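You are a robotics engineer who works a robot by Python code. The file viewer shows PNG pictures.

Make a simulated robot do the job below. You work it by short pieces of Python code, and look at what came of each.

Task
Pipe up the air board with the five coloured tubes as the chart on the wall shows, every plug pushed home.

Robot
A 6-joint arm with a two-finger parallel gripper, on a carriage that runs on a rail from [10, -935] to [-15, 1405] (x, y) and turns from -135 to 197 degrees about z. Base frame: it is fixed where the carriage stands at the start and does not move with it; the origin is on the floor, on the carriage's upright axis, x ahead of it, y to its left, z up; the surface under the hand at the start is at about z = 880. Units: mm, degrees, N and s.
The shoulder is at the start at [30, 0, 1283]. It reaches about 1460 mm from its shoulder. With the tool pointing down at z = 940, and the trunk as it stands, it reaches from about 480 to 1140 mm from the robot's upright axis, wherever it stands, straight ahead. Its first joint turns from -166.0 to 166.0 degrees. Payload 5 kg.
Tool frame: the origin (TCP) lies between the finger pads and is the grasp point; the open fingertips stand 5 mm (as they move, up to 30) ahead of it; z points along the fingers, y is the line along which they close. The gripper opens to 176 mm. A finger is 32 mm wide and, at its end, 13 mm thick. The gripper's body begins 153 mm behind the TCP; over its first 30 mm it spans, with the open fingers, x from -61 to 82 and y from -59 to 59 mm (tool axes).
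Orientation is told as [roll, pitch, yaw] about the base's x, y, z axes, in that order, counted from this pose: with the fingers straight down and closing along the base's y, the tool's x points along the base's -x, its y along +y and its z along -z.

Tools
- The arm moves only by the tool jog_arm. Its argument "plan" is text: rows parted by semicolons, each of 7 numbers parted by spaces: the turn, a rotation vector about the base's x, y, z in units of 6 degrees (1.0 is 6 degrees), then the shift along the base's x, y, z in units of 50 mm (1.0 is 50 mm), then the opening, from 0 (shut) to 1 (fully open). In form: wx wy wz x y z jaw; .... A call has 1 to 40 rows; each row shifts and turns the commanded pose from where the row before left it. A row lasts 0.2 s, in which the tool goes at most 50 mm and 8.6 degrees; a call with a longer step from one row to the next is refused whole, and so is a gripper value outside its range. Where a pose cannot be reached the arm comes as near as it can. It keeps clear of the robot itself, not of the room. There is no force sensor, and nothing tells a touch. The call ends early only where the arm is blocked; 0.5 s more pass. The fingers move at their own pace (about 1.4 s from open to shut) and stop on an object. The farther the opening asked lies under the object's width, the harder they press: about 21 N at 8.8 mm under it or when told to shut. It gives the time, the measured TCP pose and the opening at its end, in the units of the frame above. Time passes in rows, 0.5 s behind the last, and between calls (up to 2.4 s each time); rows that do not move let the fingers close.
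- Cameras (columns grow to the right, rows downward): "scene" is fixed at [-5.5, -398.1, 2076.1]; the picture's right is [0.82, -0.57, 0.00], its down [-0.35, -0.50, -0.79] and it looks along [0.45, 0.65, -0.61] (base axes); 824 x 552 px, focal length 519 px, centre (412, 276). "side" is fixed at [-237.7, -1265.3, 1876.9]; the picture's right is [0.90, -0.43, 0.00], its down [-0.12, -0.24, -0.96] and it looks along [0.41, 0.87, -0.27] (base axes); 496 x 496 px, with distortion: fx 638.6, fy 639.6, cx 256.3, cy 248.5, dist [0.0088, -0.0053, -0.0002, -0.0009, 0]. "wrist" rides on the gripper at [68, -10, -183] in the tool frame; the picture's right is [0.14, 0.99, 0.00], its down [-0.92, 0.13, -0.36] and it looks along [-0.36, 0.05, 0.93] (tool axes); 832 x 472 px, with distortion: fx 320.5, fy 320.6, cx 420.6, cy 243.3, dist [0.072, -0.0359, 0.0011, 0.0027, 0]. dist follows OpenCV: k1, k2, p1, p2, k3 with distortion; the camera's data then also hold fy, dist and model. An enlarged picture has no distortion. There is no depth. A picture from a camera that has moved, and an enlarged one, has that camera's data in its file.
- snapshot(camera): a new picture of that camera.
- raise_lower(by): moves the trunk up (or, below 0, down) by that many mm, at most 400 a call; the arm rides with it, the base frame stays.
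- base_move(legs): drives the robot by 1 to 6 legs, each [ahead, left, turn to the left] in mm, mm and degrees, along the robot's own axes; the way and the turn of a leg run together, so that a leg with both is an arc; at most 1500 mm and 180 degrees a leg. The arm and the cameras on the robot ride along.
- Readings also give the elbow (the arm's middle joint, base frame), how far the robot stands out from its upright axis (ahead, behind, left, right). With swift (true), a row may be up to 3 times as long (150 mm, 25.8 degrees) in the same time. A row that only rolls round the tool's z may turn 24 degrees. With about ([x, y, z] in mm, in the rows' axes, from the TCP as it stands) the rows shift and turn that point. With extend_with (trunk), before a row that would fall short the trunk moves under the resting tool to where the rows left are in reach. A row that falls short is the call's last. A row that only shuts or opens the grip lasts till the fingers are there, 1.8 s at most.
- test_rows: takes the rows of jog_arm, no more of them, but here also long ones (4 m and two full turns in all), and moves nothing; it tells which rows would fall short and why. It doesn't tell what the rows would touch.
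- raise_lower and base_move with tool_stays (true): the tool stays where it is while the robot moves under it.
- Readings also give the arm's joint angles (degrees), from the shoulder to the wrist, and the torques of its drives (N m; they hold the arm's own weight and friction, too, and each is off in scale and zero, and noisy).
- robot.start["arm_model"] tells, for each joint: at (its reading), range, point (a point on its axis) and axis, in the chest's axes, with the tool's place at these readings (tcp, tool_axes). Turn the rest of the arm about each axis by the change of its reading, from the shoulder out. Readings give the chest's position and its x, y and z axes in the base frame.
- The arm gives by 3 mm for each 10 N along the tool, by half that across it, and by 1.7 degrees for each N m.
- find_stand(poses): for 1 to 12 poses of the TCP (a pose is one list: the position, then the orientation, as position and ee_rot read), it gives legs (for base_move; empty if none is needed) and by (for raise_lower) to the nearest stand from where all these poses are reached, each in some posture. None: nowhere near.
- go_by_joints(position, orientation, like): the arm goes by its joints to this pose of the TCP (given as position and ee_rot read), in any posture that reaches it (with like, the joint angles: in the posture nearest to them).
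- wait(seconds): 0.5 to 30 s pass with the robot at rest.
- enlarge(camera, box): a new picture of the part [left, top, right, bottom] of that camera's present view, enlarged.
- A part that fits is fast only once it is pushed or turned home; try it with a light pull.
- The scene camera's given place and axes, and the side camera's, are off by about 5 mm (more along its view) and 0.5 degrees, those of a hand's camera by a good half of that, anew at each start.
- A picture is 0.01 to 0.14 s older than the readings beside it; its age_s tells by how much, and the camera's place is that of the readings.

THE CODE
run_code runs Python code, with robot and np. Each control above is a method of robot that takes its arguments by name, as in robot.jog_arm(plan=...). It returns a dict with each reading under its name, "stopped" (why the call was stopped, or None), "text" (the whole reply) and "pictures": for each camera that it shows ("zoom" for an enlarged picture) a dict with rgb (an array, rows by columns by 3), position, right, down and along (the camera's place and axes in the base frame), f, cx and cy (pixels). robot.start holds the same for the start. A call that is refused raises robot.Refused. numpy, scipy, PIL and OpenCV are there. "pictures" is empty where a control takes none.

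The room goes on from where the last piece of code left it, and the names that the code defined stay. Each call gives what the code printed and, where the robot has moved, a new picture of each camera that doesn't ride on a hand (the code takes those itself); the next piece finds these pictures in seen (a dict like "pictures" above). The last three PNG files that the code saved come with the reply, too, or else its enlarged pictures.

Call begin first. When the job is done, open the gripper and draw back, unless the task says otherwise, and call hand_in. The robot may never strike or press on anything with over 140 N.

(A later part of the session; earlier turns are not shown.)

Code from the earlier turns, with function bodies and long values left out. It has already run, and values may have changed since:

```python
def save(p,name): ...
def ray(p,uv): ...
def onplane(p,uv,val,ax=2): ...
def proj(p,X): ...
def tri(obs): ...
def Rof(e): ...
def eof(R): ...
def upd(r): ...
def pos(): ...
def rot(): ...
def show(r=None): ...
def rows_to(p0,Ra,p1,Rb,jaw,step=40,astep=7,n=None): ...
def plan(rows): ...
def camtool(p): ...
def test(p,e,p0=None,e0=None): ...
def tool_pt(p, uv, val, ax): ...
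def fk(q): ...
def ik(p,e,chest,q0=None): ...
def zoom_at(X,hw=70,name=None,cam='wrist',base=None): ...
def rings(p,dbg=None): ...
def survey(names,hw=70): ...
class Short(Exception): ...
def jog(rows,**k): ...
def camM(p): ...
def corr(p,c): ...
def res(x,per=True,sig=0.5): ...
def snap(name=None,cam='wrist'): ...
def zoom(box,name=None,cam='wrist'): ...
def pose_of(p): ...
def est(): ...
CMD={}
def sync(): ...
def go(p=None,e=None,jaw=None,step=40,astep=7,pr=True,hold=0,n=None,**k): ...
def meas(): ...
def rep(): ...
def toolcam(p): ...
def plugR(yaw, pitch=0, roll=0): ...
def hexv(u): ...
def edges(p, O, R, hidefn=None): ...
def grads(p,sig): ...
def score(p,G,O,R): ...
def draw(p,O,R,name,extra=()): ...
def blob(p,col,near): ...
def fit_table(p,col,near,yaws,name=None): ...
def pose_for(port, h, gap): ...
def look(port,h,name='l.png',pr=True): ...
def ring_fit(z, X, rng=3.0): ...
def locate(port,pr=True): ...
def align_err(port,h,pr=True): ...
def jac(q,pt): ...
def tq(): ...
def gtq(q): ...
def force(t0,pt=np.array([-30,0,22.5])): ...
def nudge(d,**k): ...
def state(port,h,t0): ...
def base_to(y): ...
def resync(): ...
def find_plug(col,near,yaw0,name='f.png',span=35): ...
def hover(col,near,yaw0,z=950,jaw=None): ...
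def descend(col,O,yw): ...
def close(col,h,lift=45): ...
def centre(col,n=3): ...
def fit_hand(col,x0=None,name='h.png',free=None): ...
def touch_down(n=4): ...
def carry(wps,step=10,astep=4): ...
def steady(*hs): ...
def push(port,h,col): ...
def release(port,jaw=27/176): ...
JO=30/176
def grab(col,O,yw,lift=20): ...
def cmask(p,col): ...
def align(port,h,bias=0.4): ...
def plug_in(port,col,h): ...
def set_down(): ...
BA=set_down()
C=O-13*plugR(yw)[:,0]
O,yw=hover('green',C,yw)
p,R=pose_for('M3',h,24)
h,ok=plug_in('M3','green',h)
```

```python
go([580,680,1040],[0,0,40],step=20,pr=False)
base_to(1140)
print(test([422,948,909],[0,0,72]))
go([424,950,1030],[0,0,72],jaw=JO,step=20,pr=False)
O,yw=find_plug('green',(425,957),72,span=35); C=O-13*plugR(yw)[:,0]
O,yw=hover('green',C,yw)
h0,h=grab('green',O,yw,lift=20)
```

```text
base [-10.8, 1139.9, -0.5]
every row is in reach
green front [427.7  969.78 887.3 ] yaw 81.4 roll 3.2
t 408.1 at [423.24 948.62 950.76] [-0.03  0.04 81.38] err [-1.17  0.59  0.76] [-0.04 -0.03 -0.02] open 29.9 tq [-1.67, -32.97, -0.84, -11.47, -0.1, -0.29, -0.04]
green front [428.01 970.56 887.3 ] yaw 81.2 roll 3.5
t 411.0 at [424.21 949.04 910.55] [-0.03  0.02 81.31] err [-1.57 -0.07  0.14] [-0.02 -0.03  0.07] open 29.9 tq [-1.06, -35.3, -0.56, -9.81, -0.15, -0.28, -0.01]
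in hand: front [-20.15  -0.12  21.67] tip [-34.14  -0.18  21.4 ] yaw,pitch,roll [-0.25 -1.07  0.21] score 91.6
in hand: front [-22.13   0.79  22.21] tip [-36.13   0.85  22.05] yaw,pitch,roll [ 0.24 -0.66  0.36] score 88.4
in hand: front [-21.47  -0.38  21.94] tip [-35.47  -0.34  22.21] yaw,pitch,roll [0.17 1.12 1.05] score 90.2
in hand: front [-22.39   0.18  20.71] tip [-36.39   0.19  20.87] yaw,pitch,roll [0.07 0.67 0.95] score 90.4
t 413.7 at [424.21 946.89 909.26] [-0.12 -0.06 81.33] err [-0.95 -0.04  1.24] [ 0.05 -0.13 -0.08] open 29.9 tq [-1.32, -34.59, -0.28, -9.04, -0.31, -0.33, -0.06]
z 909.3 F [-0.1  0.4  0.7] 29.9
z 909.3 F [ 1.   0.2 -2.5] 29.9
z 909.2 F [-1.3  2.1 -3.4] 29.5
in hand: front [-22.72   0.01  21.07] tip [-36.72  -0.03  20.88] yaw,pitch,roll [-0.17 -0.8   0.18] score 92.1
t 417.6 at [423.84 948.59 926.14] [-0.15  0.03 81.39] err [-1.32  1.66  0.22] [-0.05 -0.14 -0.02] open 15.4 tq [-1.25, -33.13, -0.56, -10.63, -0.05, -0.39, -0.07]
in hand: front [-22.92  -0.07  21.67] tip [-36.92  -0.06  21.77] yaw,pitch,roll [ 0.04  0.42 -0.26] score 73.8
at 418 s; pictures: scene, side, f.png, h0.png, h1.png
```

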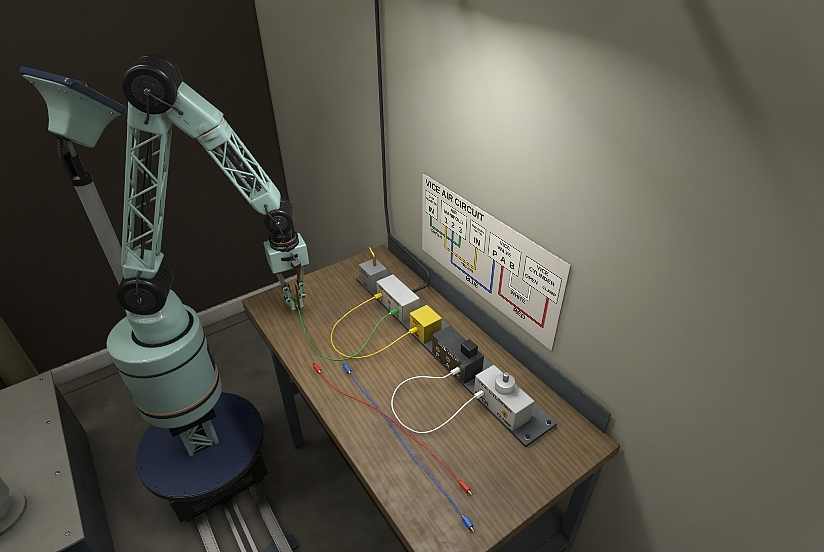

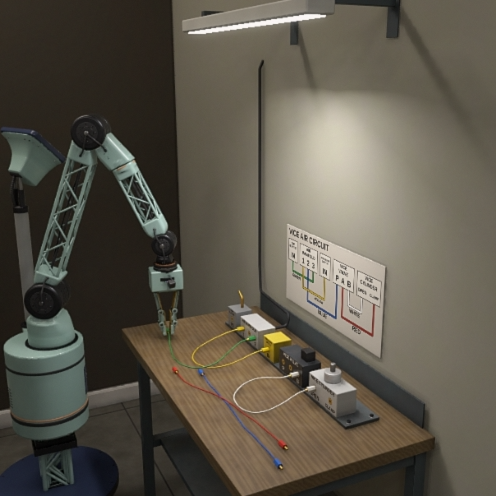

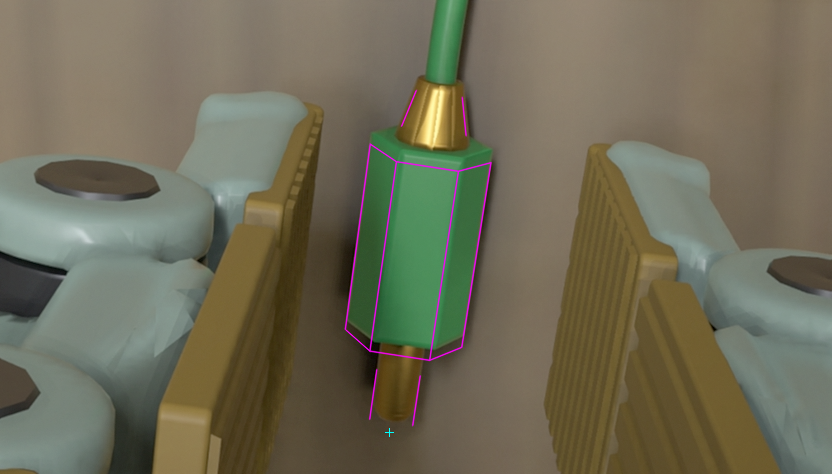

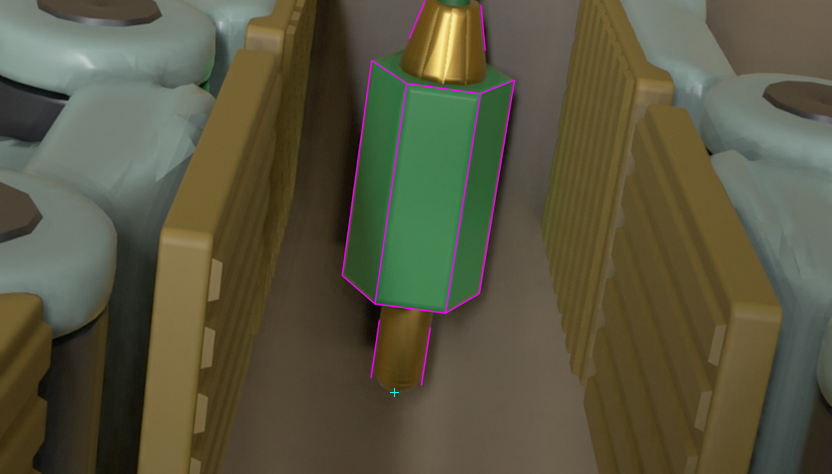

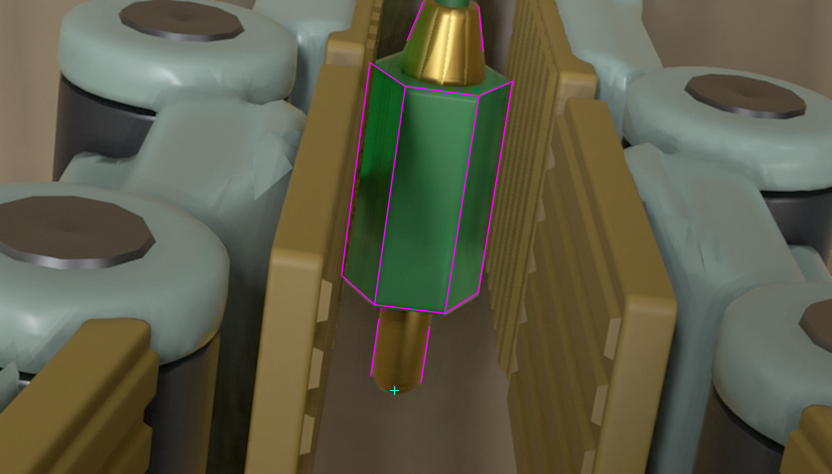

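```python
carry([([435,960,970],75),([490,1000,995],55),([580,1000,1000],25),([608,925,970],0)])
h,ok=plug_in('CHIP','green',h)
if ok: release('CHIP'); zoom([280,260,440,400],'z1.png','scene')
```

```text
[435, 960, 970] 75 open 15.4
[490, 1000, 995] 55 open 16.1
[580, 1000, 1000] 25 open 16.1
[608, 925, 970] 0 open 16.1
t 427.2 at [613.73 912.94 951.61] [-0.39  0.05  0.36] err [-1.51  0.34 -0.1 ] [-0.39  0.04 -0.21] open 16.1 tq [-1.37, -48.87, -0.68, -14.31, -0.18, -0.36, -0.05]
in hand: front [-23.21   0.21  22.08] tip [-37.21   0.2   22.12] yaw,pitch,roll [-0.02  0.16  2.54] score 75.6
ports used ['CHIP', 'M2'] res [ 0.5 -0.  -0.2  0. ] vision-readings [-0.15  1.75  0.73]
tip - port (along, left, up) [-25.51   1.97   0.43] axis deg [-0.18 -0.04] TCP-cmd [-1.66  2.09  0.63]
ports used ['CHIP', 'M2'] res [ 0.3  0.  -0.1 -0. ] vision-readings [-0.2   0.99  0.2 ]
tip - port (along, left, up) [-8.9   0.61  1.4 ] axis deg [-0.14  0.12] TCP-cmd [-1.63  2.47  1.52]
tip - port (along, left, up) [-3.88  0.18 -0.02] axis deg [-0.25  0.18] TCP-cmd [-0.53  2.58  0.76]
tip - port (along, left, up) [-1.62 -0.27  1.05] axis deg [-0.19  0.04] TCP-cmd [-0.1   2.21  1.67]
tip [ 0.15 -0.14  0.24] F [-0.2  0.4  1.2] P-cmd [-0.32  2.37  0.88] e [ 0.1  -0.02  0.31] open 16.1
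tip [ 1.22 -0.02  0.32] F [-0.3  0.5  1. ] P-cmd [-1.25  2.33  0.94] e [ 0.04 -0.04  0.57] open 16.1
tip [ 3.71 -0.61 -0.67] F [0.3 0.5 3.1] P-cmd [-0.74  1.83 -0.02] e [0.03 0.   0.44] open 16.1
tip [ 5.19 -0.62 -0.82] F [ 2.9 -0.7  0.7] P-cmd [-1.21  1.8  -0.07] e [0.04 0.16 0.47] open 16.1
tip [ 7.25 -0.38 -0.  ] F [ 2.2 -0.9  1.5] P-cmd [-1.2   2.02  0.66] e [0.23 0.03 0.39] open 16.1
tip [ 8.28 -0.3  -0.12] F [ 4.7 -0.8  0.9] P-cmd [-2.13  2.07  0.6 ] e [0.17 0.12 0.44] open 16.1
tip [ 9.8  -0.54 -0.61] F [ 9.7 -2.   0.5] P-cmd [-2.53  1.7   0.25] e [0.19 0.34 0.63] open 16.1
tip [10.14 -0.32 -0.22] F [10.9 -3.8 -0.4] P-cmd [-4.14  1.77  0.72] e [0.26 0.46 0.8 ] open 16.1
tip [13.53 -0.64 -0.97] F [ 8.4 -1.7  1.4] P-cmd [-2.75  1.55 -0.04] e [0.1  0.44 0.75] open 16.1
tip [14.75 -0.86 -1.14] F [ 9.9 -3.2  0.3] P-cmd [-3.01  1.3  -0.16] e [0.23 0.5  0.73] open 16.1
tip [14.77 -0.85 -1.19] F [13.5 -1.2 -0.4] P-cmd [-4.46  1.37 -0.16] e [0.17 0.59 0.66] open 16.1
tip [14.82 -0.82 -1.29] F [16.  -2.1 -2.5] P-cmd [-5.9   1.35 -0.26] e [0.21 0.59 0.68] open 16.1
tip [15.27 -1.06 -2.36] F [19.5 -0.6  1.4] P-cmd [-6.82  1.16 -1.11] e [0.1  0.92 0.65] open 15.8
in hand: front [-22.99   0.36  22.36] tip [-36.99   0.4   22.12] yaw,pitch,roll [ 0.18 -1.    2.62] score 69.9
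tip depth with refit [15.19 -0.72 -2.53]
ok True
at 444 s; pictures: scene, side, h1.png, r0.png, z1.png
```

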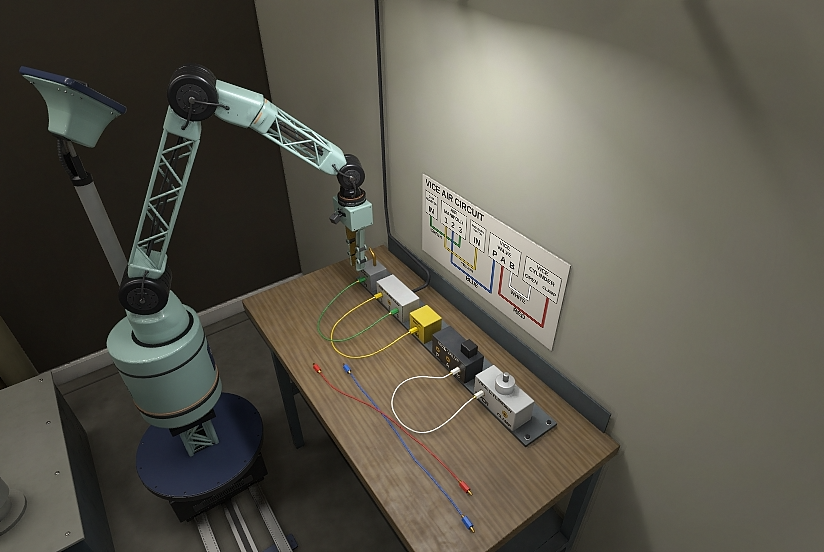

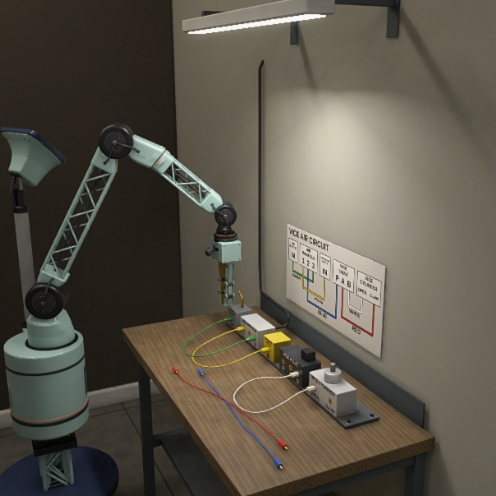

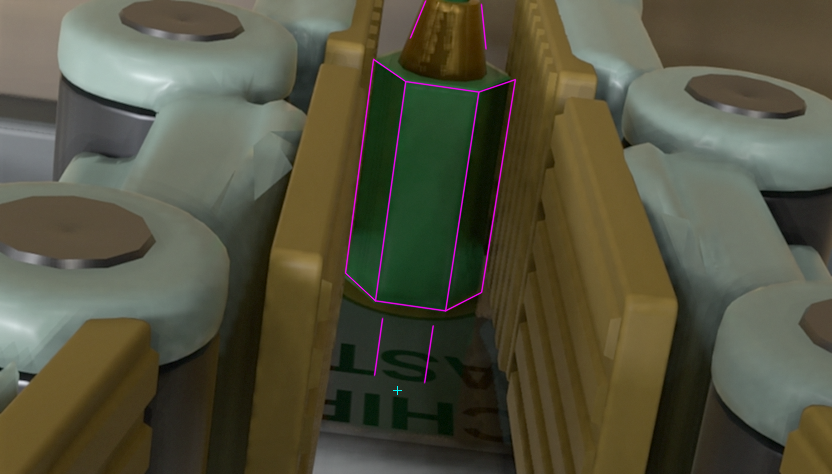

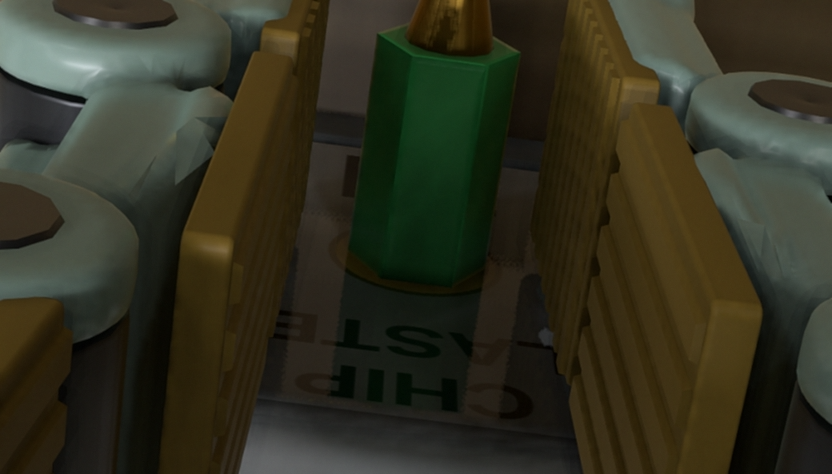

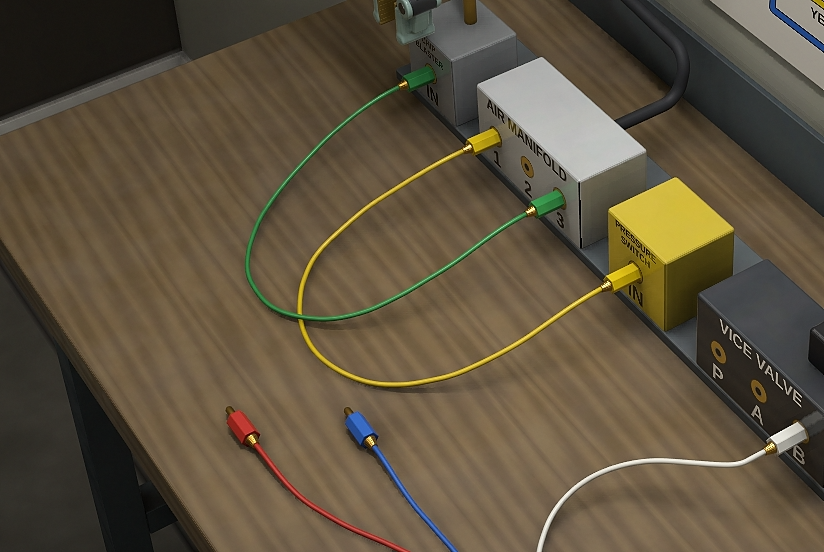

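```python
go([560,900,1040],[0,0,60],step=20,pr=False)
base_to(930)
print(test([356,648,909],[0,0,80]))
go([360,650,1030],[0,0,80],jaw=JO,step=20,pr=False)
O,yw=find_plug('red',(357.6,657),80,span=30); C=O-13*plugR(yw)[:,0]
O,yw=hover('red',C,yw)
h0,h=grab('red',O,yw,lift=20)
```

```text
base [-11.3, 932.4, -0.7]
every row is in reach
red front [356.86 672.73 887.3 ] yaw 91.1 roll 4.2
t 457.5 at [357.66 652.15 950.57] [-0.14  0.05 90.96] err [0.38 1.42 0.57] [-0.04 -0.14 -0.14] open 29.9 tq [-0.74, -31.5, -0.58, -11.22, 0.05, -0.36, -0.13]
red front [358.9  673.04 887.3 ] yaw 91.0 roll 0.7
t 460.5 at [357.82 649.72 910.33] [-0.08 -0.12 90.98] err [ 0.04 -0.14  0.7 ] [ 0.12 -0.08 -0.06] open 29.9 tq [-1.32, -34.0, -0.71, -9.34, -0.03, -0.26, -0.15]
in hand: front [-22.86   0.13  20.91] tip [-36.86   0.14  21.06] yaw,pitch,roll [0.04 0.63 2.16] score 84.0
in hand: front [-22.17  -0.1   20.7 ] tip [-36.17  -0.12  20.83] yaw,pitch,roll [-0.09  0.54  1.3 ] score 84.2
t 461.4 at [357.77 650.29 908.8 ] [-0.05  0.03 90.96] err [ 0.14 -0.43 -0.25] [-0.03 -0.05 -0.12] open 29.9 tq [-0.94, -33.76, -1.07, -9.75, 0.01, -0.26, -0.11]
z 909.5 F [ 1.6 -0.4 -3.1] 29.9
in hand: front [-22.47   0.15  21.13] tip [-36.47   0.12  21.23] yaw,pitch,roll [-0.12  0.44  2.87] score 82.8
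t 464.2 at [358.61 651.16 929.42] [-0.03  0.04 90.9 ] err [0.99 0.44 1.06] [-0.04 -0.03 -0.19] open 16.0 tq [-1.26, -31.17, -0.58, -11.08, 0.0, -0.45, -0.04]
in hand: front [-22.82  -0.02  21.44] tip [-36.82   0.06  21.78] yaw,pitch,roll [ 0.3   1.42 -0.3 ] score 67.1
at 464 s; pictures: scene, side, f.png, h0.png, h1.png
```

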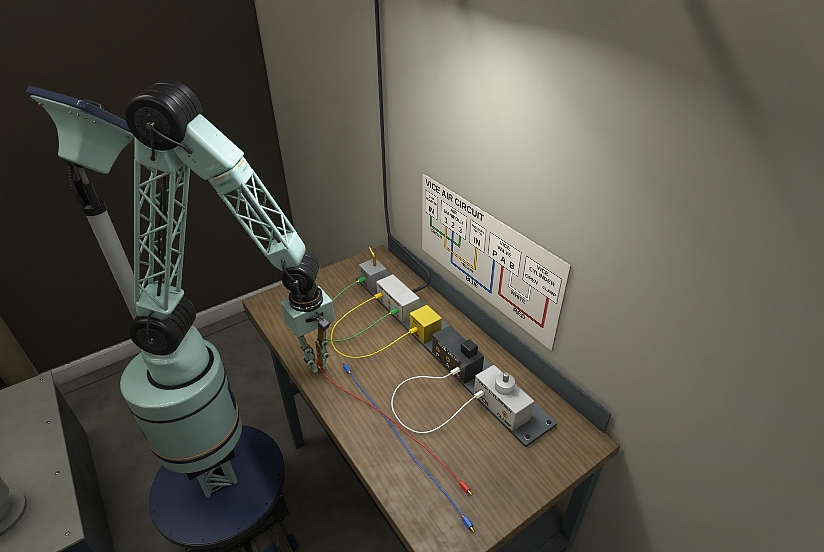

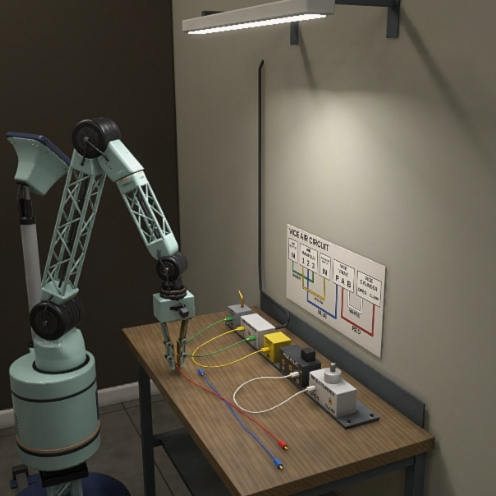

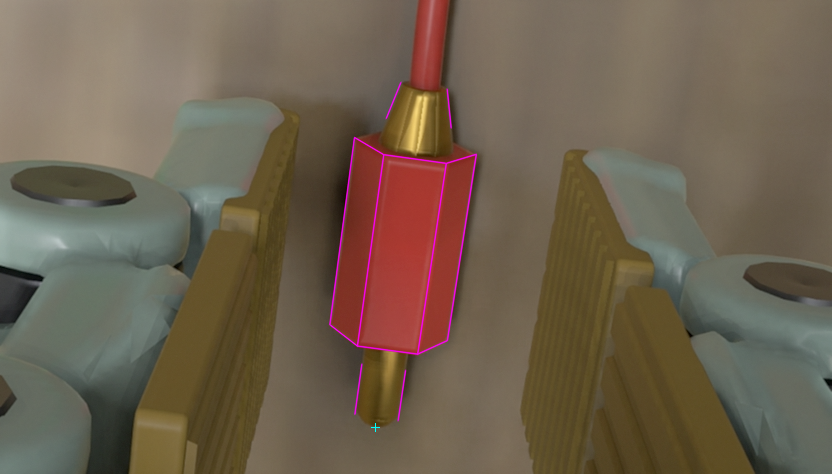

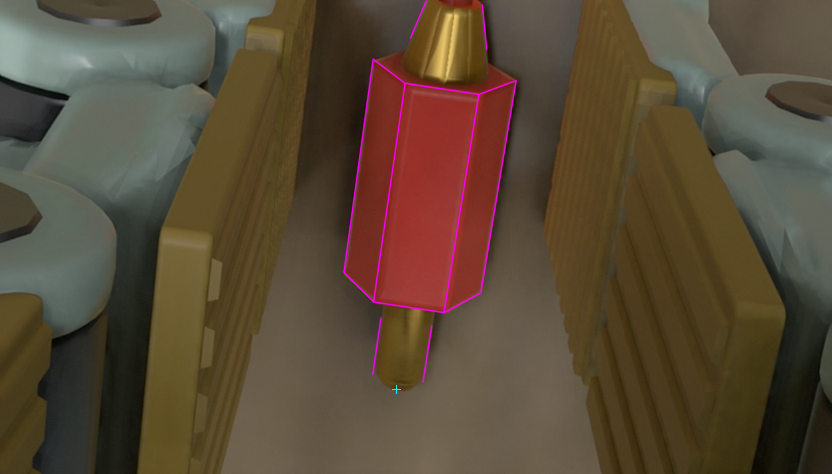

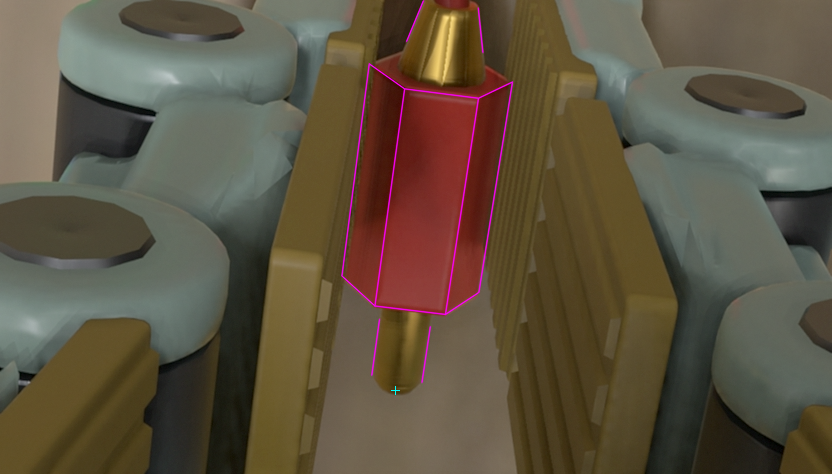

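```python
carry([([365,640,1000],90),([420,600,1070],70),([520,520,1090],35),([610,445,1040],5),([625,431,985],0)])
snap('w.png'); zoom([380,320,500,420],'z1.png','scene');
```

```text
[365, 640, 1000] 90 open 16.0
[420, 600, 1070] 70 open 16.0
[520, 520, 1090] 35 open 16.0
[610, 445, 1040] 5 open 16.0
[625, 431, 985] 0 open 16.0
at 476 s; pictures: scene, side, w.png, z1.png
```

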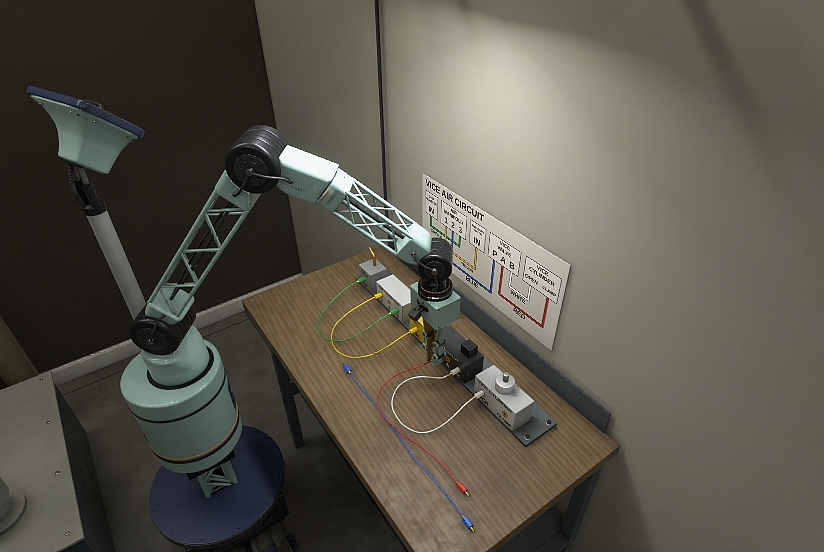

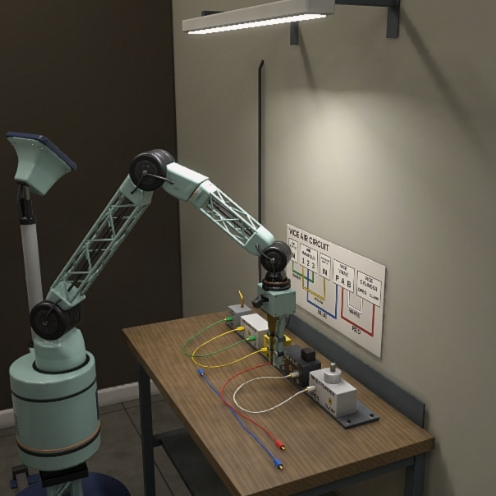

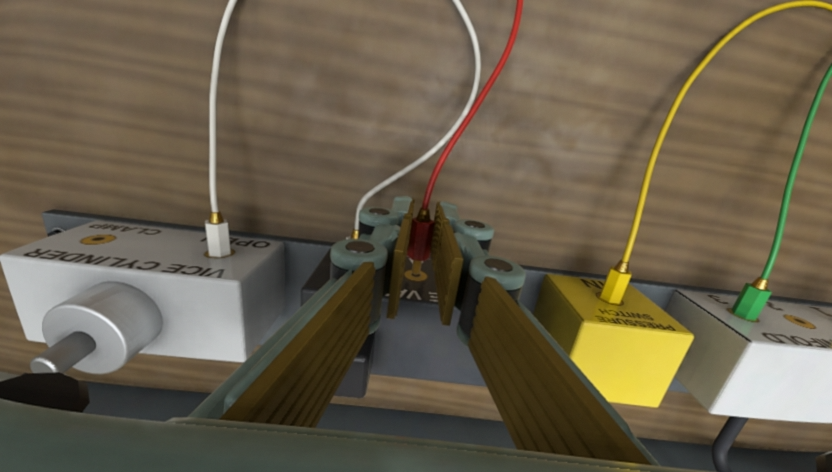

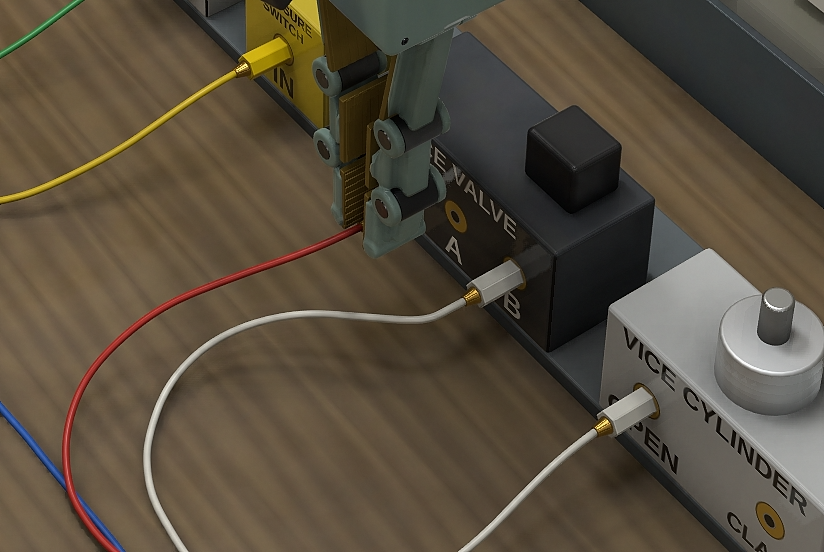

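```python
def plug_in(port,col,h,gap=17):
    p,R=pose_for(port,h,gap); go(p,R,step=6,astep=4,hold=2)
    h2=fit_hand(col,np.r_[h[0][:3],0,0,0],None)
    if np.linalg.norm(h2[1]-h[1])>1.3: print('PLUG MOVED IN HAND'); fit_hand(col,h2[0],'h1.png'); return h2,False
    h=steady(h,h2); e=align(port,h); ok=False
    if abs(e[1])<0.9 and abs(e[2])<0.9: ok=push(port,h,col)
    print('ok',ok); return h,ok
h,ok=plug_in('A','red',h)
if ok: release('A'); zoom([330,330,520,540],'z1.png','scene')
```

```text
t 478.1 at [627.19 430.28 954.37] [-0.18 -0.27  0.57] err [ 0.38 -0.67  1.98] [-0.18 -0.27 -0.  ] open 16.0 tq [-1.29, -61.6, -0.67, -16.84, 0.02, -0.33, -0.08]
in hand: front [-23.09   0.4   21.79] tip [-37.09   0.39  21.74] yaw,pitch,roll [-0.04 -0.2   3.79] score 70.0
ports used ['A', 'CLAMP'] res [-0.2  0.   0.  -0.2] vision-readings [-0.41 -1.12 -0.34]
tip - port (along, left, up) [-16.83  -1.72   1.81] axis deg [-0.04  0.24] TCP-cmd [-0.04 -1.79  1.63]
ports used ['A', 'CLAMP'] res [ 0.  -0.2 -0.   0.2] vision-readings [-0.07  0.11 -0.07]
tip - port (along, left, up) [-10.11  -0.1   -0.75] axis deg [-0.08  0.17] TCP-cmd [-1.11 -1.87  0.25]
tip - port (along, left, up) [-3.46  0.38  0.13] axis deg [-0.11  0.19] TCP-cmd [ 0.41 -1.44  0.31]
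tip - port (along, left, up) [-0.71 -0.26 -0.92] axis deg [-0.14  0.14] TCP-cmd [ 1.73 -1.81 -0.87]
tip - port (along, left, up) [-3.42 -0.89  0.51] axis deg [-0.08  0.29] TCP-cmd [-0.03 -2.65 -0.33]
tip - port (along, left, up) [-1.7   0.76  0.3 ] axis deg [-0.04  0.12] TCP-cmd [ 0.33 -1.56 -0.36]
tip - port (along, left, up) [-1.78  0.75  0.31] axis deg [-0.04  0.13] TCP-cmd [ 0.54 -1.1  -0.42]
tip [-0.28  0.86  0.68] F [-0.2  0.3  0.2] P-cmd [ 0.05 -0.92 -0.02] e [-0.32 -0.09  0.46] open 16.0
tip [1.35 1.93 0.23] F [-0.1  0.4  0.8] P-cmd [-0.34  0.07 -0.5 ] e [-0.19 -0.13  0.52] open 16.0
tip [2.52 0.8  0.01] F [2.1 0.8 0.8] P-cmd [-1.13 -1.   -0.65] e [-0.2  -0.02  0.4 ] open 16.0
tip [ 4.29  0.3  -0.61] F [1.6 1.5 4.7] P-cmd [-1.24 -1.51 -1.08] e [-0.17  0.27  0.42] open 16.0
tip [ 5.33  1.63 -1.58] F [4.1 4.2 5.7] P-cmd [-2.19 -0.05 -2.02] e [-0.32  0.32  0.29] open 16.0
tip [ 8.3   1.67 -0.99] F [3.5 3.4 3.5] P-cmd [-1.26 -0.02 -1.49] e [-0.31  0.23  0.3 ] open 16.0
tip [10.03  0.77 -0.51] F [7.8 3.1 4.9] P-cmd [-1.41 -0.96 -0.84] e [-0.19  0.5   0.3 ] open 16.0
tip [10.22  0.26 -1.56] F [11.8  2.2  4.3] P-cmd [-3.13 -1.54 -1.74] e [0.06 0.72 0.24] open 16.0
tip [13.75  1.16 -0.78] F [9.  1.  3.3] P-cmd [-1.66 -0.77 -1.05] e [0.1  0.58 0.42] open 16.0
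tip [13.48  1.38 -0.41] F [9.4 1.2 4.9] P-cmd [-3.42 -0.55 -0.65] e [0.17 0.63 0.35] open 16.0
tip [15.42  0.34 -0.21] F [12.1  2.3  4.6] P-cmd [-2.94 -1.5  -0.39] e [0.07 0.71 0.28] open 16.0
tip [15.06  0.78  0.03] F [15.3  0.7  4.1] P-cmd [-4.76 -1.21 -0.09] e [0.19 0.82 0.42] open 16.0
tip [15.62  0.44 -0.42] F [20.   1.4  5.5] P-cmd [-5.62 -1.5  -0.41] e [0.09 1.02 0.4 ] open 15.5
in hand: front [-23.13   0.43  21.93] tip [-37.13   0.52  22.1 ] yaw,pitch,roll [0.39 0.67 1.18] score 63.1
tip depth with refit [15.79  0.74 -0.75]
ok True
at 496 s; pictures: scene, side, h1.png, r0.png, z1.png
```

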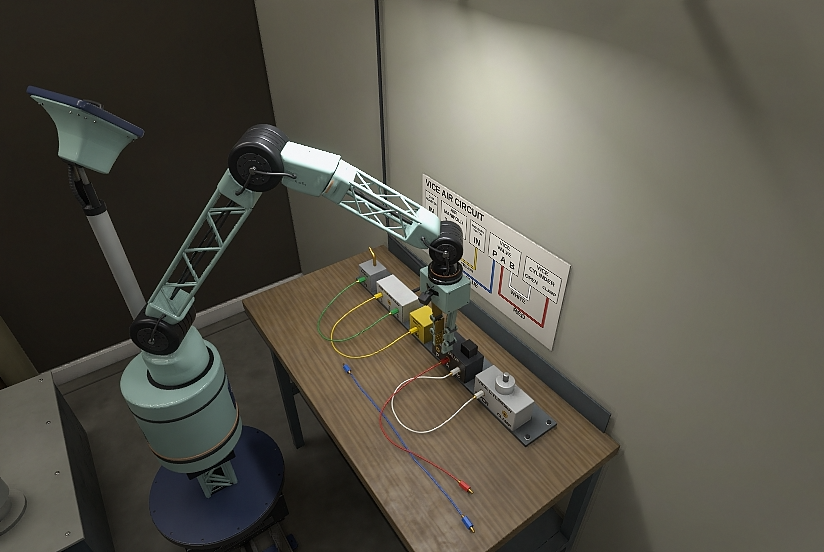

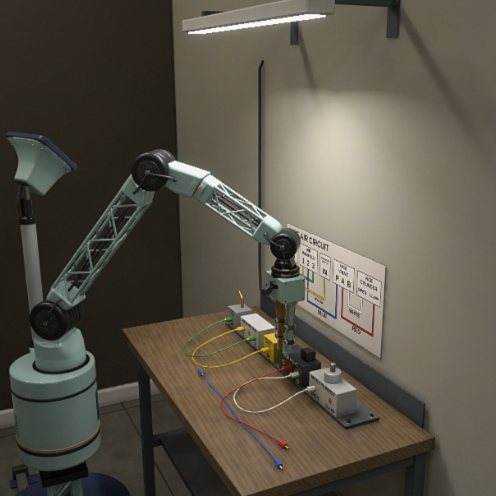

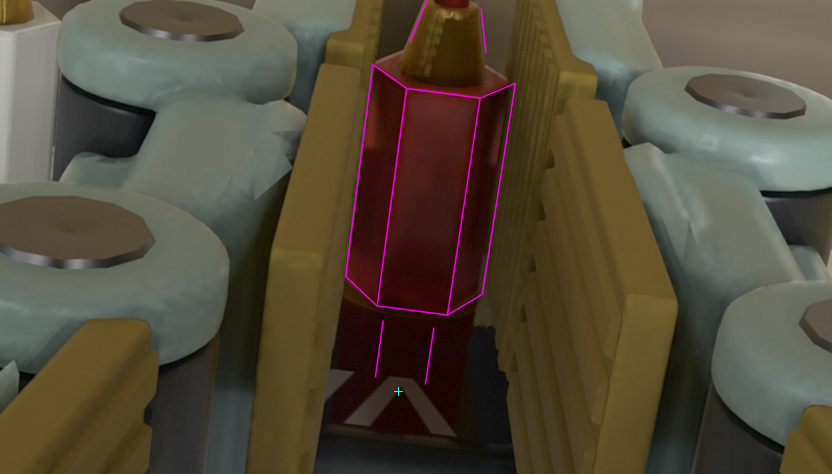

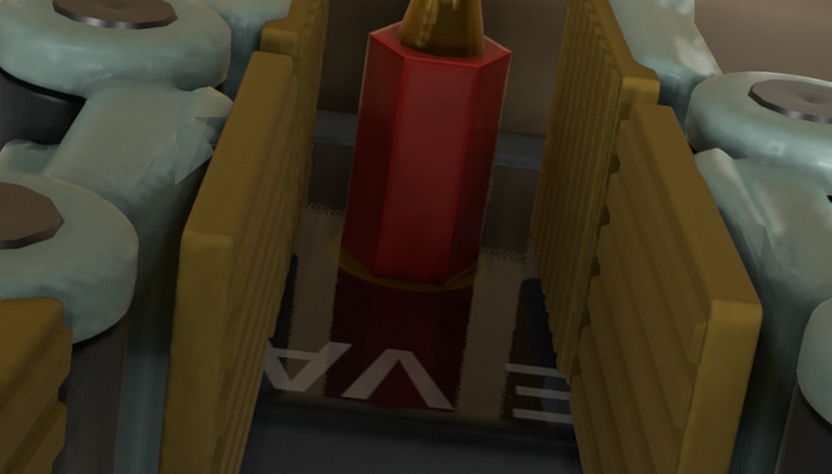

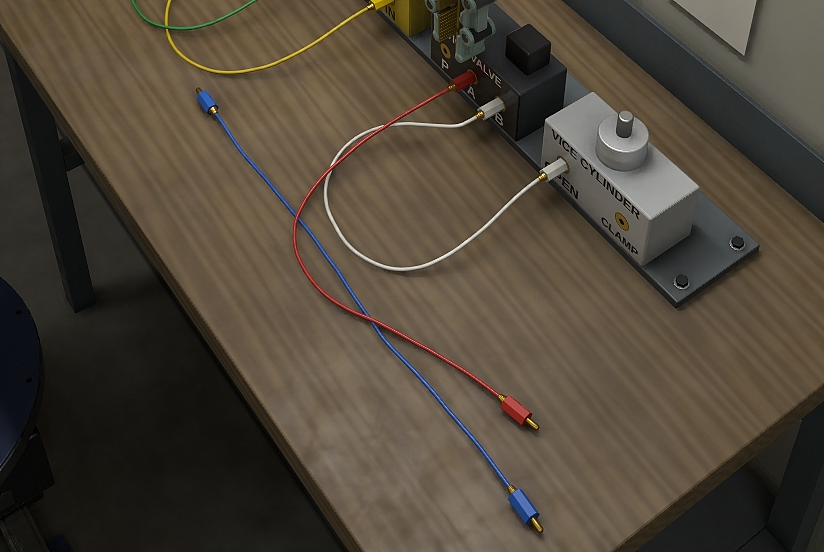

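```python
def align(port,h,bias=0.4):
    e=align_err(port,h)
    nudge([-e[0]-8,-e[1],-(e[2]-bias)*0.8],step=3,hold=2); e=align_err(port,h)
    for i in range(4):
        if abs(e[1])<0.5 and abs(e[2]-bias)<0.6: break
        nudge([np.clip(-e[0]-7,-1,1),-e[1]*.6,-(e[2]-bias)*.6],hold=2); e=align_err(port,h,False)
    nudge([-e[0]-2.5,0,0],hold=2)
    look(port,h); return e-[0,0,bias]
go([580,450,1040],[0,0,-40],step=20,pr=False)
base_to(380)
go([480,120,1030],[0,0,-80],jaw=JO,step=20,pr=False)
O,yw=find_plug('red',(485,108),-75,span=30); C=O-13*plugR(yw)[:,0]
O,yw=hover('red',C,yw)
h0,h=grab('red',O,yw,lift=20)
```

```text
base [-5.2, 375.8, 0.1]
red front [484.07  92.5  887.3 ] yaw -78.4 roll 1.2
t 510.2 at [477.89 114.08 949.6 ] [  0.05   0.13 -78.38] err [-1.75  0.03 -0.4 ] [ 0.14 -0.02  0.03] open 29.3 tq [-0.94, -38.82, -0.8, -12.61, -0.01, -0.4, -0.15]
red front [485.15  92.73 887.3 ] yaw -78.4 roll 2.2
t 513.4 at [482.57 114.58 910.  ] [  0.02   0.14 -78.35] err [-0.2   0.14  0.87] [0.14 0.   0.03] open 29.3 tq [-1.71, -40.78, -0.69, -10.89, -0.11, -0.4, -0.06]
in hand: front [-22.46  -1.41  22.21] tip [-36.46  -1.35  22.36] yaw,pitch,roll [0.26 0.64 2.45] score 87.1
in hand: front [-21.47   0.87  21.19] tip [-35.47   0.88  21.29] yaw,pitch,roll [0.02 0.43 1.67] score 95.8
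in hand: front [-21.6    0.32  21.56] tip [-35.6    0.33  21.62] yaw,pitch,roll [0.06 0.24 1.98] score 93.7
in hand: front [-22.03  -0.59  21.24] tip [-36.03  -0.69  21.43] yaw,pitch,roll [-0.42  0.76  2.56] score 92.9
t 516.0 at [481.39 115.03 909.03] [ -0.12  -0.08 -77.76] err [-1.07  0.17  1.11] [-0.11  0.1   0.27] open 29.3 tq [-1.77, -40.25, -0.42, -10.94, 0.31, -0.4, -0.16]
z 909.0 F [ 0.3  0.1 -0.9] 29.3
z 909.0 F [-0.2 -1.3 -4.2] 29.3
in hand: front [-22.27  -0.55  21.55] tip [-36.27  -0.67  21.72] yaw,pitch,roll [-0.49  0.69  2.88] score 92.0
t 519.3 at [481.98 114.93 927.33] [ -0.09   0.02 -77.83] err [-0.49  0.08  0.8 ] [-0.    0.09  0.2 ] open 15.7 tq [-2.11, -40.62, -0.65, -12.19, -0.08, -0.2, -0.12]
in hand: front [-22.65   0.26  21.93] tip [-36.65   0.14  22.07] yaw,pitch,roll [-0.5   0.59  3.63] score 70.0
at 519 s; pictures: scene, side, f.png, h0.png, h1.png
```

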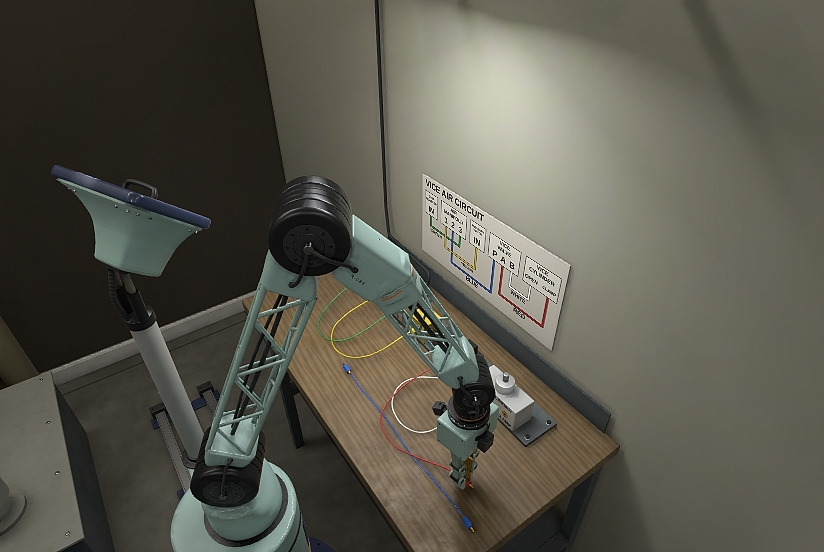

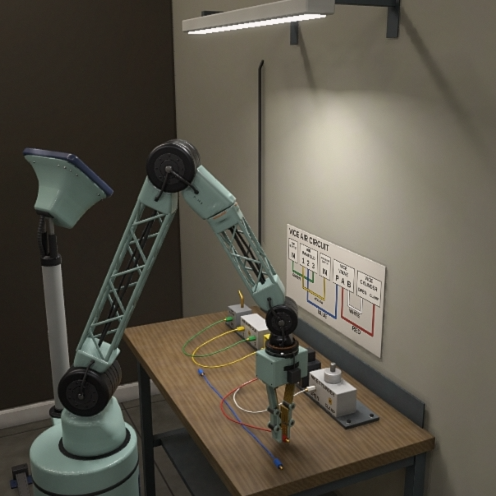

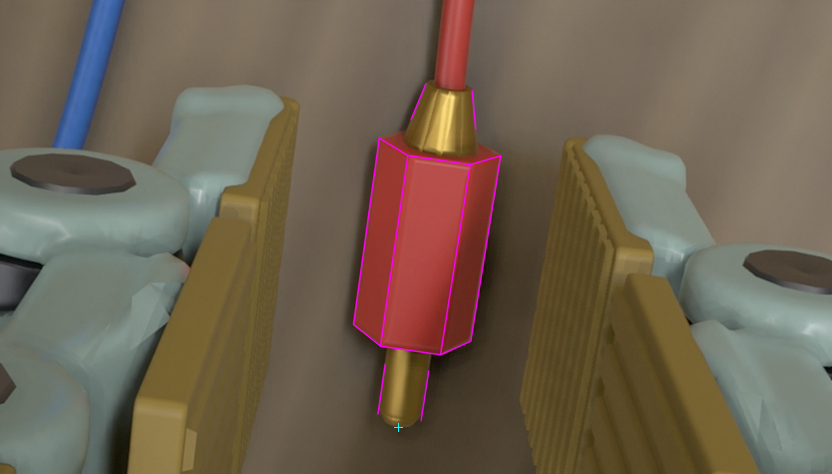

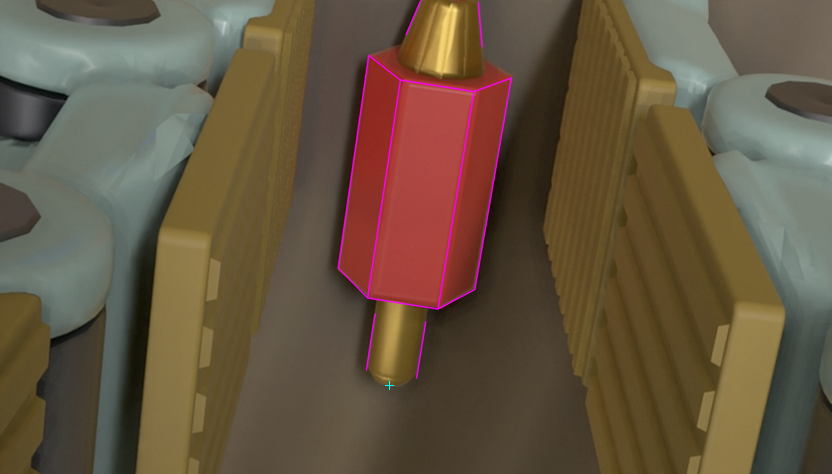

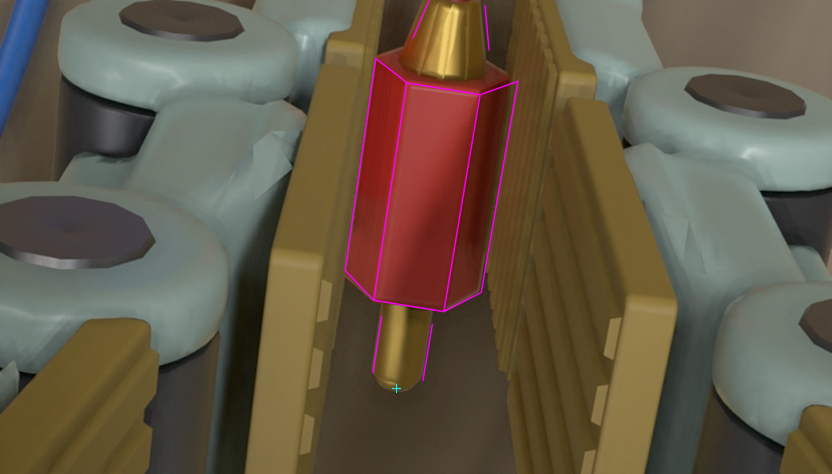

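```python
carry([([490,112,970],-75),([560,100,985],-45),([625,120,990],-10),([625,180,975],0)])
h,ok=plug_in('CLAMP','red',h)
if ok: release('CLAMP')
```

```text
[490, 112, 970] -75 open 15.7
[560, 100, 985] -45 open 16.1
[625, 120, 990] -10 open 16.1
[625, 180, 975] 0 open 16.1
t 528.1 at [628.65 185.6  955.77] [ 0.07 -0.14  0.36] err [-0.98 -0.3   3.25] [ 0.07 -0.14 -0.21] open 16.1 tq [-0.87, -48.66, -1.15, -14.39, 0.04, -0.35, -0.15]
in hand: front [-22.72   0.23  22.35] tip [-36.72   0.14  22.32] yaw,pitch,roll [-0.34 -0.13  3.13] score 72.0
ports used ['CLAMP'] res [-0.1 -0.2] vision-readings [-0.53 -0.63 -0.3 ]
tip - port (along, left, up) [-18.44  -1.04   2.9 ] axis deg [-0.22  0.11] TCP-cmd [-1.51 -0.93  2.95]
ports used ['CLAMP'] res [-0.1  0. ] vision-readings [ 0.17 -0.34  0.07]
tip - port (along, left, up) [-7.46  0.2   0.21] axis deg [-0.18  0.03] TCP-cmd [-0.95 -0.77  2.31]
tip [ 0.89 -0.12 -0.16] F [ 0.1 -0.1  0.2] P-cmd [ 0.4  -1.11  1.87] e [ 0.19 -0.15  0.38] open 16.1
tip [ 3.31  0.34 -0.7 ] F [-0.6 -0.4  0.6] P-cmd [ 0.85 -0.64  1.38] e [ 0.18 -0.07  0.39] open 16.1
tip [ 4.51  0.56 -1.45] F [1.4 0.8 3.8] P-cmd [ 0.19 -0.31  0.87] e [0.02 0.31 0.29] open 15.7
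tip [ 6.13 -0.49 -0.81] F [3.2 1.  3.9] P-cmd [-0.21 -1.4   1.46] e [0.17 0.24 0.26] open 15.7
tip [ 8.27  0.91 -1.82] F [ 3.1 -0.5  1.2] P-cmd [-0.12 -0.06  0.39] e [0.17 0.13 0.36] open 15.7
tip [ 8.74  0.61 -1.38] F [ 6.6 -1.1  1.7] P-cmd [-1.6  -0.33  0.91] e [0.16 0.26 0.29] open 15.7
tip [10.38  0.32 -1.55] F [ 9.5 -0.3  0.9] P-cmd [-1.93 -0.69  0.78] e [0.21 0.32 0.36] open 15.7
tip [10.88  0.76 -0.95] F [10.5 -2.6  1.8] P-cmd [-3.43 -0.32  1.38] e [0.15 0.32 0.49] open 15.7
tip [14.44  0.89 -2.11] F [ 8.2 -3.2  5.7] P-cmd [-1.82 -0.25  0.31] e [0.27 0.48 0.52] open 15.7
tip [14.92  0.84 -1.23] F [11.7 -2.8  5.5] P-cmd [-2.72 -0.32  1.38] e [0.31 0.76 0.53] open 15.7
tip [14.95  0.84 -1.23] F [13.8 -2.4  5. ] P-cmd [-4.19 -0.32  1.38] e [0.3  0.77 0.5 ] open 15.7
tip [14.87  1.01 -0.89] F [19.4 -2.6  2.9] P-cmd [-5.7  -0.15  1.84] e [0.36 0.96 0.45] open 15.7
in hand: front [-22.78   0.22  21.98] tip [-36.78   0.29  21.8 ] yaw,pitch,roll [ 0.32 -0.75  1.62] score 66.5
tip depth with refit [14.97  1.16 -0.49]
ok True
at 544 s; pictures: scene, side, l.png, h1.png, r0.png
```

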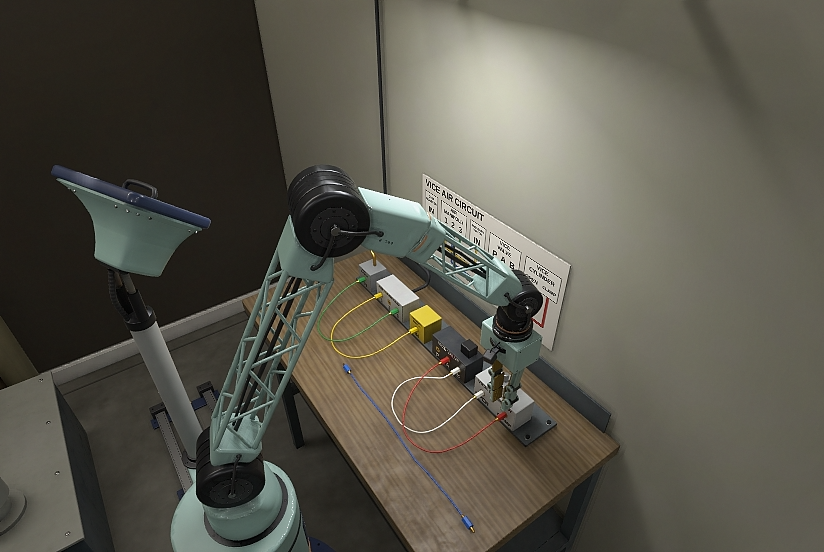

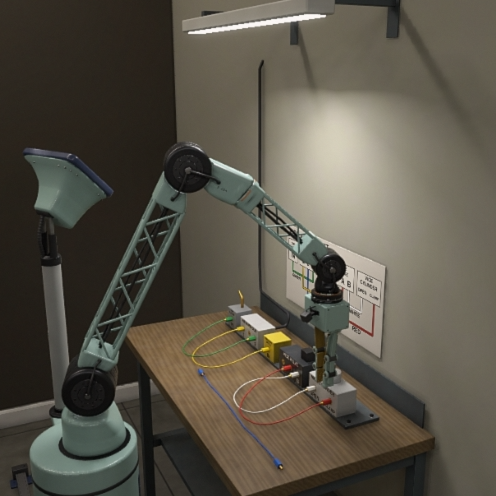

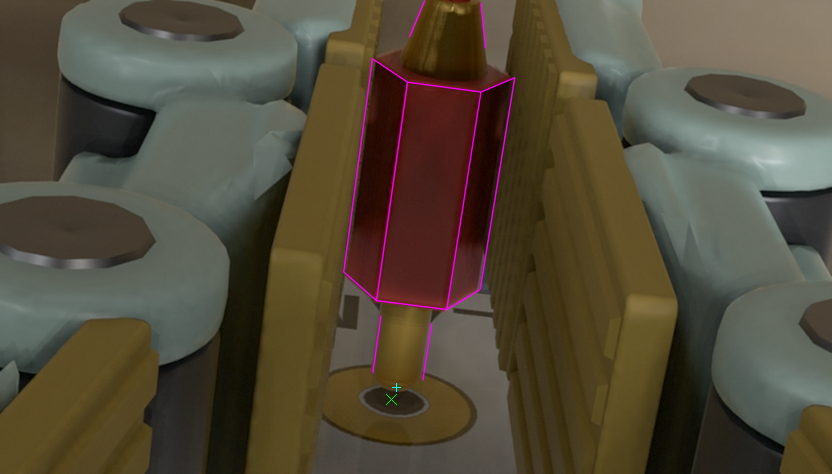

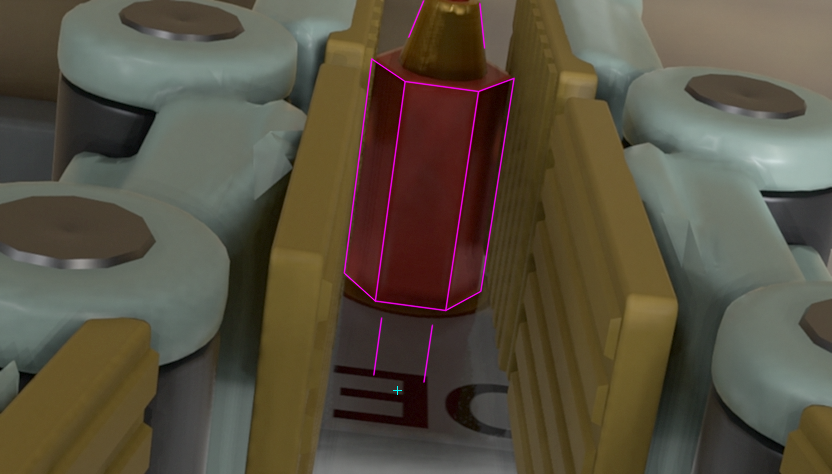

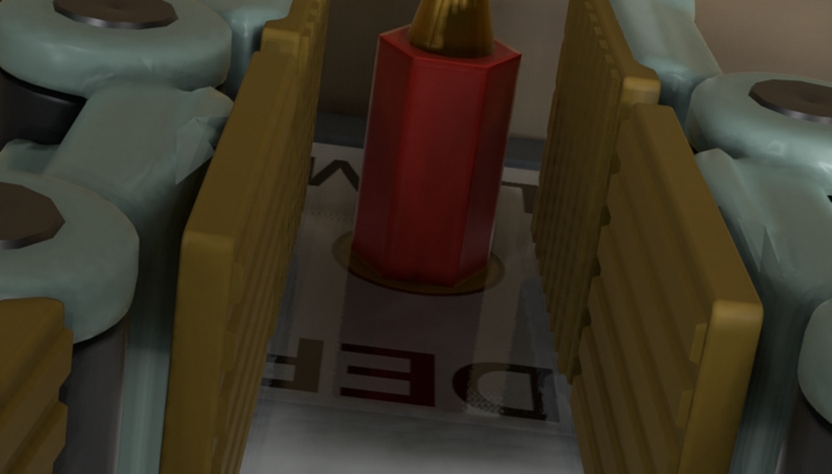

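```python
go([560,150,1030],[0,0,-40],step=20,pr=False)
go([433,45,1030],[0,0,-90],jaw=JO,step=20,pr=False)
O,yw=find_plug('blue',BA,-90,span=30); C=O-13*plugR(yw)[:,0]
O,yw=hover('blue',C,yw)
h0,h=grab('blue',O,yw,lift=20)
zoom([330,330,520,540],'z1.png','scene');
```

```text
blue front [429.92  17.5  887.3 ] yaw -92.9 roll 2.6
t 550.2 at [431.38  38.23 952.72] [  0.14   0.1  -92.86] err [ 0.36 -1.25  2.72] [ 0.09 -0.15  0.01] open 29.9 tq [-1.63, -39.14, 0.11, -13.21, -0.08, -0.14, -0.07]
blue front [430.59  19.64 887.3 ] yaw -92.8 roll -0.8
t 553.3 at [431.23  40.   909.94] [  0.13   0.06 -92.82] err [-0.4  -1.91  1.35] [ 0.05 -0.13 -0.02] open 29.9 tq [-1.66, -41.39, -0.64, -11.2, -0.14, -0.34, -0.04]
in hand: front [-21.08  -0.37  22.31] tip [-35.08  -0.32  22.27] yaw,pitch,roll [ 0.23 -0.2   0.18] score 86.7
in hand: front [-22.77  -0.04  21.97] tip [-36.77   0.03  22.19] yaw,pitch,roll [0.26 0.88 2.06] score 84.7
in hand: front [-21.83   0.3   21.53] tip [-35.83   0.26  21.51] yaw,pitch,roll [-0.19 -0.09  2.31] score 86.8
t 554.9 at [430.96  40.51 908.79] [  0.21   0.06 -92.33] err [-0.27 -1.56  1.67] [ 0.05 -0.21 -0.03] open 29.9 tq [-1.27, -41.34, -0.04, -11.28, -0.06, -0.43, -0.06]
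z 908.5 F [ 0.3 -0.1 -4.8] 29.0
in hand: front [-21.91   0.81  20.94] tip [-35.9    0.78  21.11] yaw,pitch,roll [-0.16  0.68  3.02] score 86.3
t 557.6 at [431.39  42.51 928.81] [  0.06  -0.06 -92.25] err [0.16 0.44 2.4 ] [-0.07 -0.06  0.06] open 15.9 tq [-1.62, -39.73, -0.39, -12.42, -0.14, -0.18, -0.15]
in hand: front [-22.6    0.14  22.01] tip [-36.6   -0.    22.14] yaw,pitch,roll [-0.6   0.52  2.83] score 66.2
at 558 s; pictures: scene, side, h0.png, h1.png, z1.png
```

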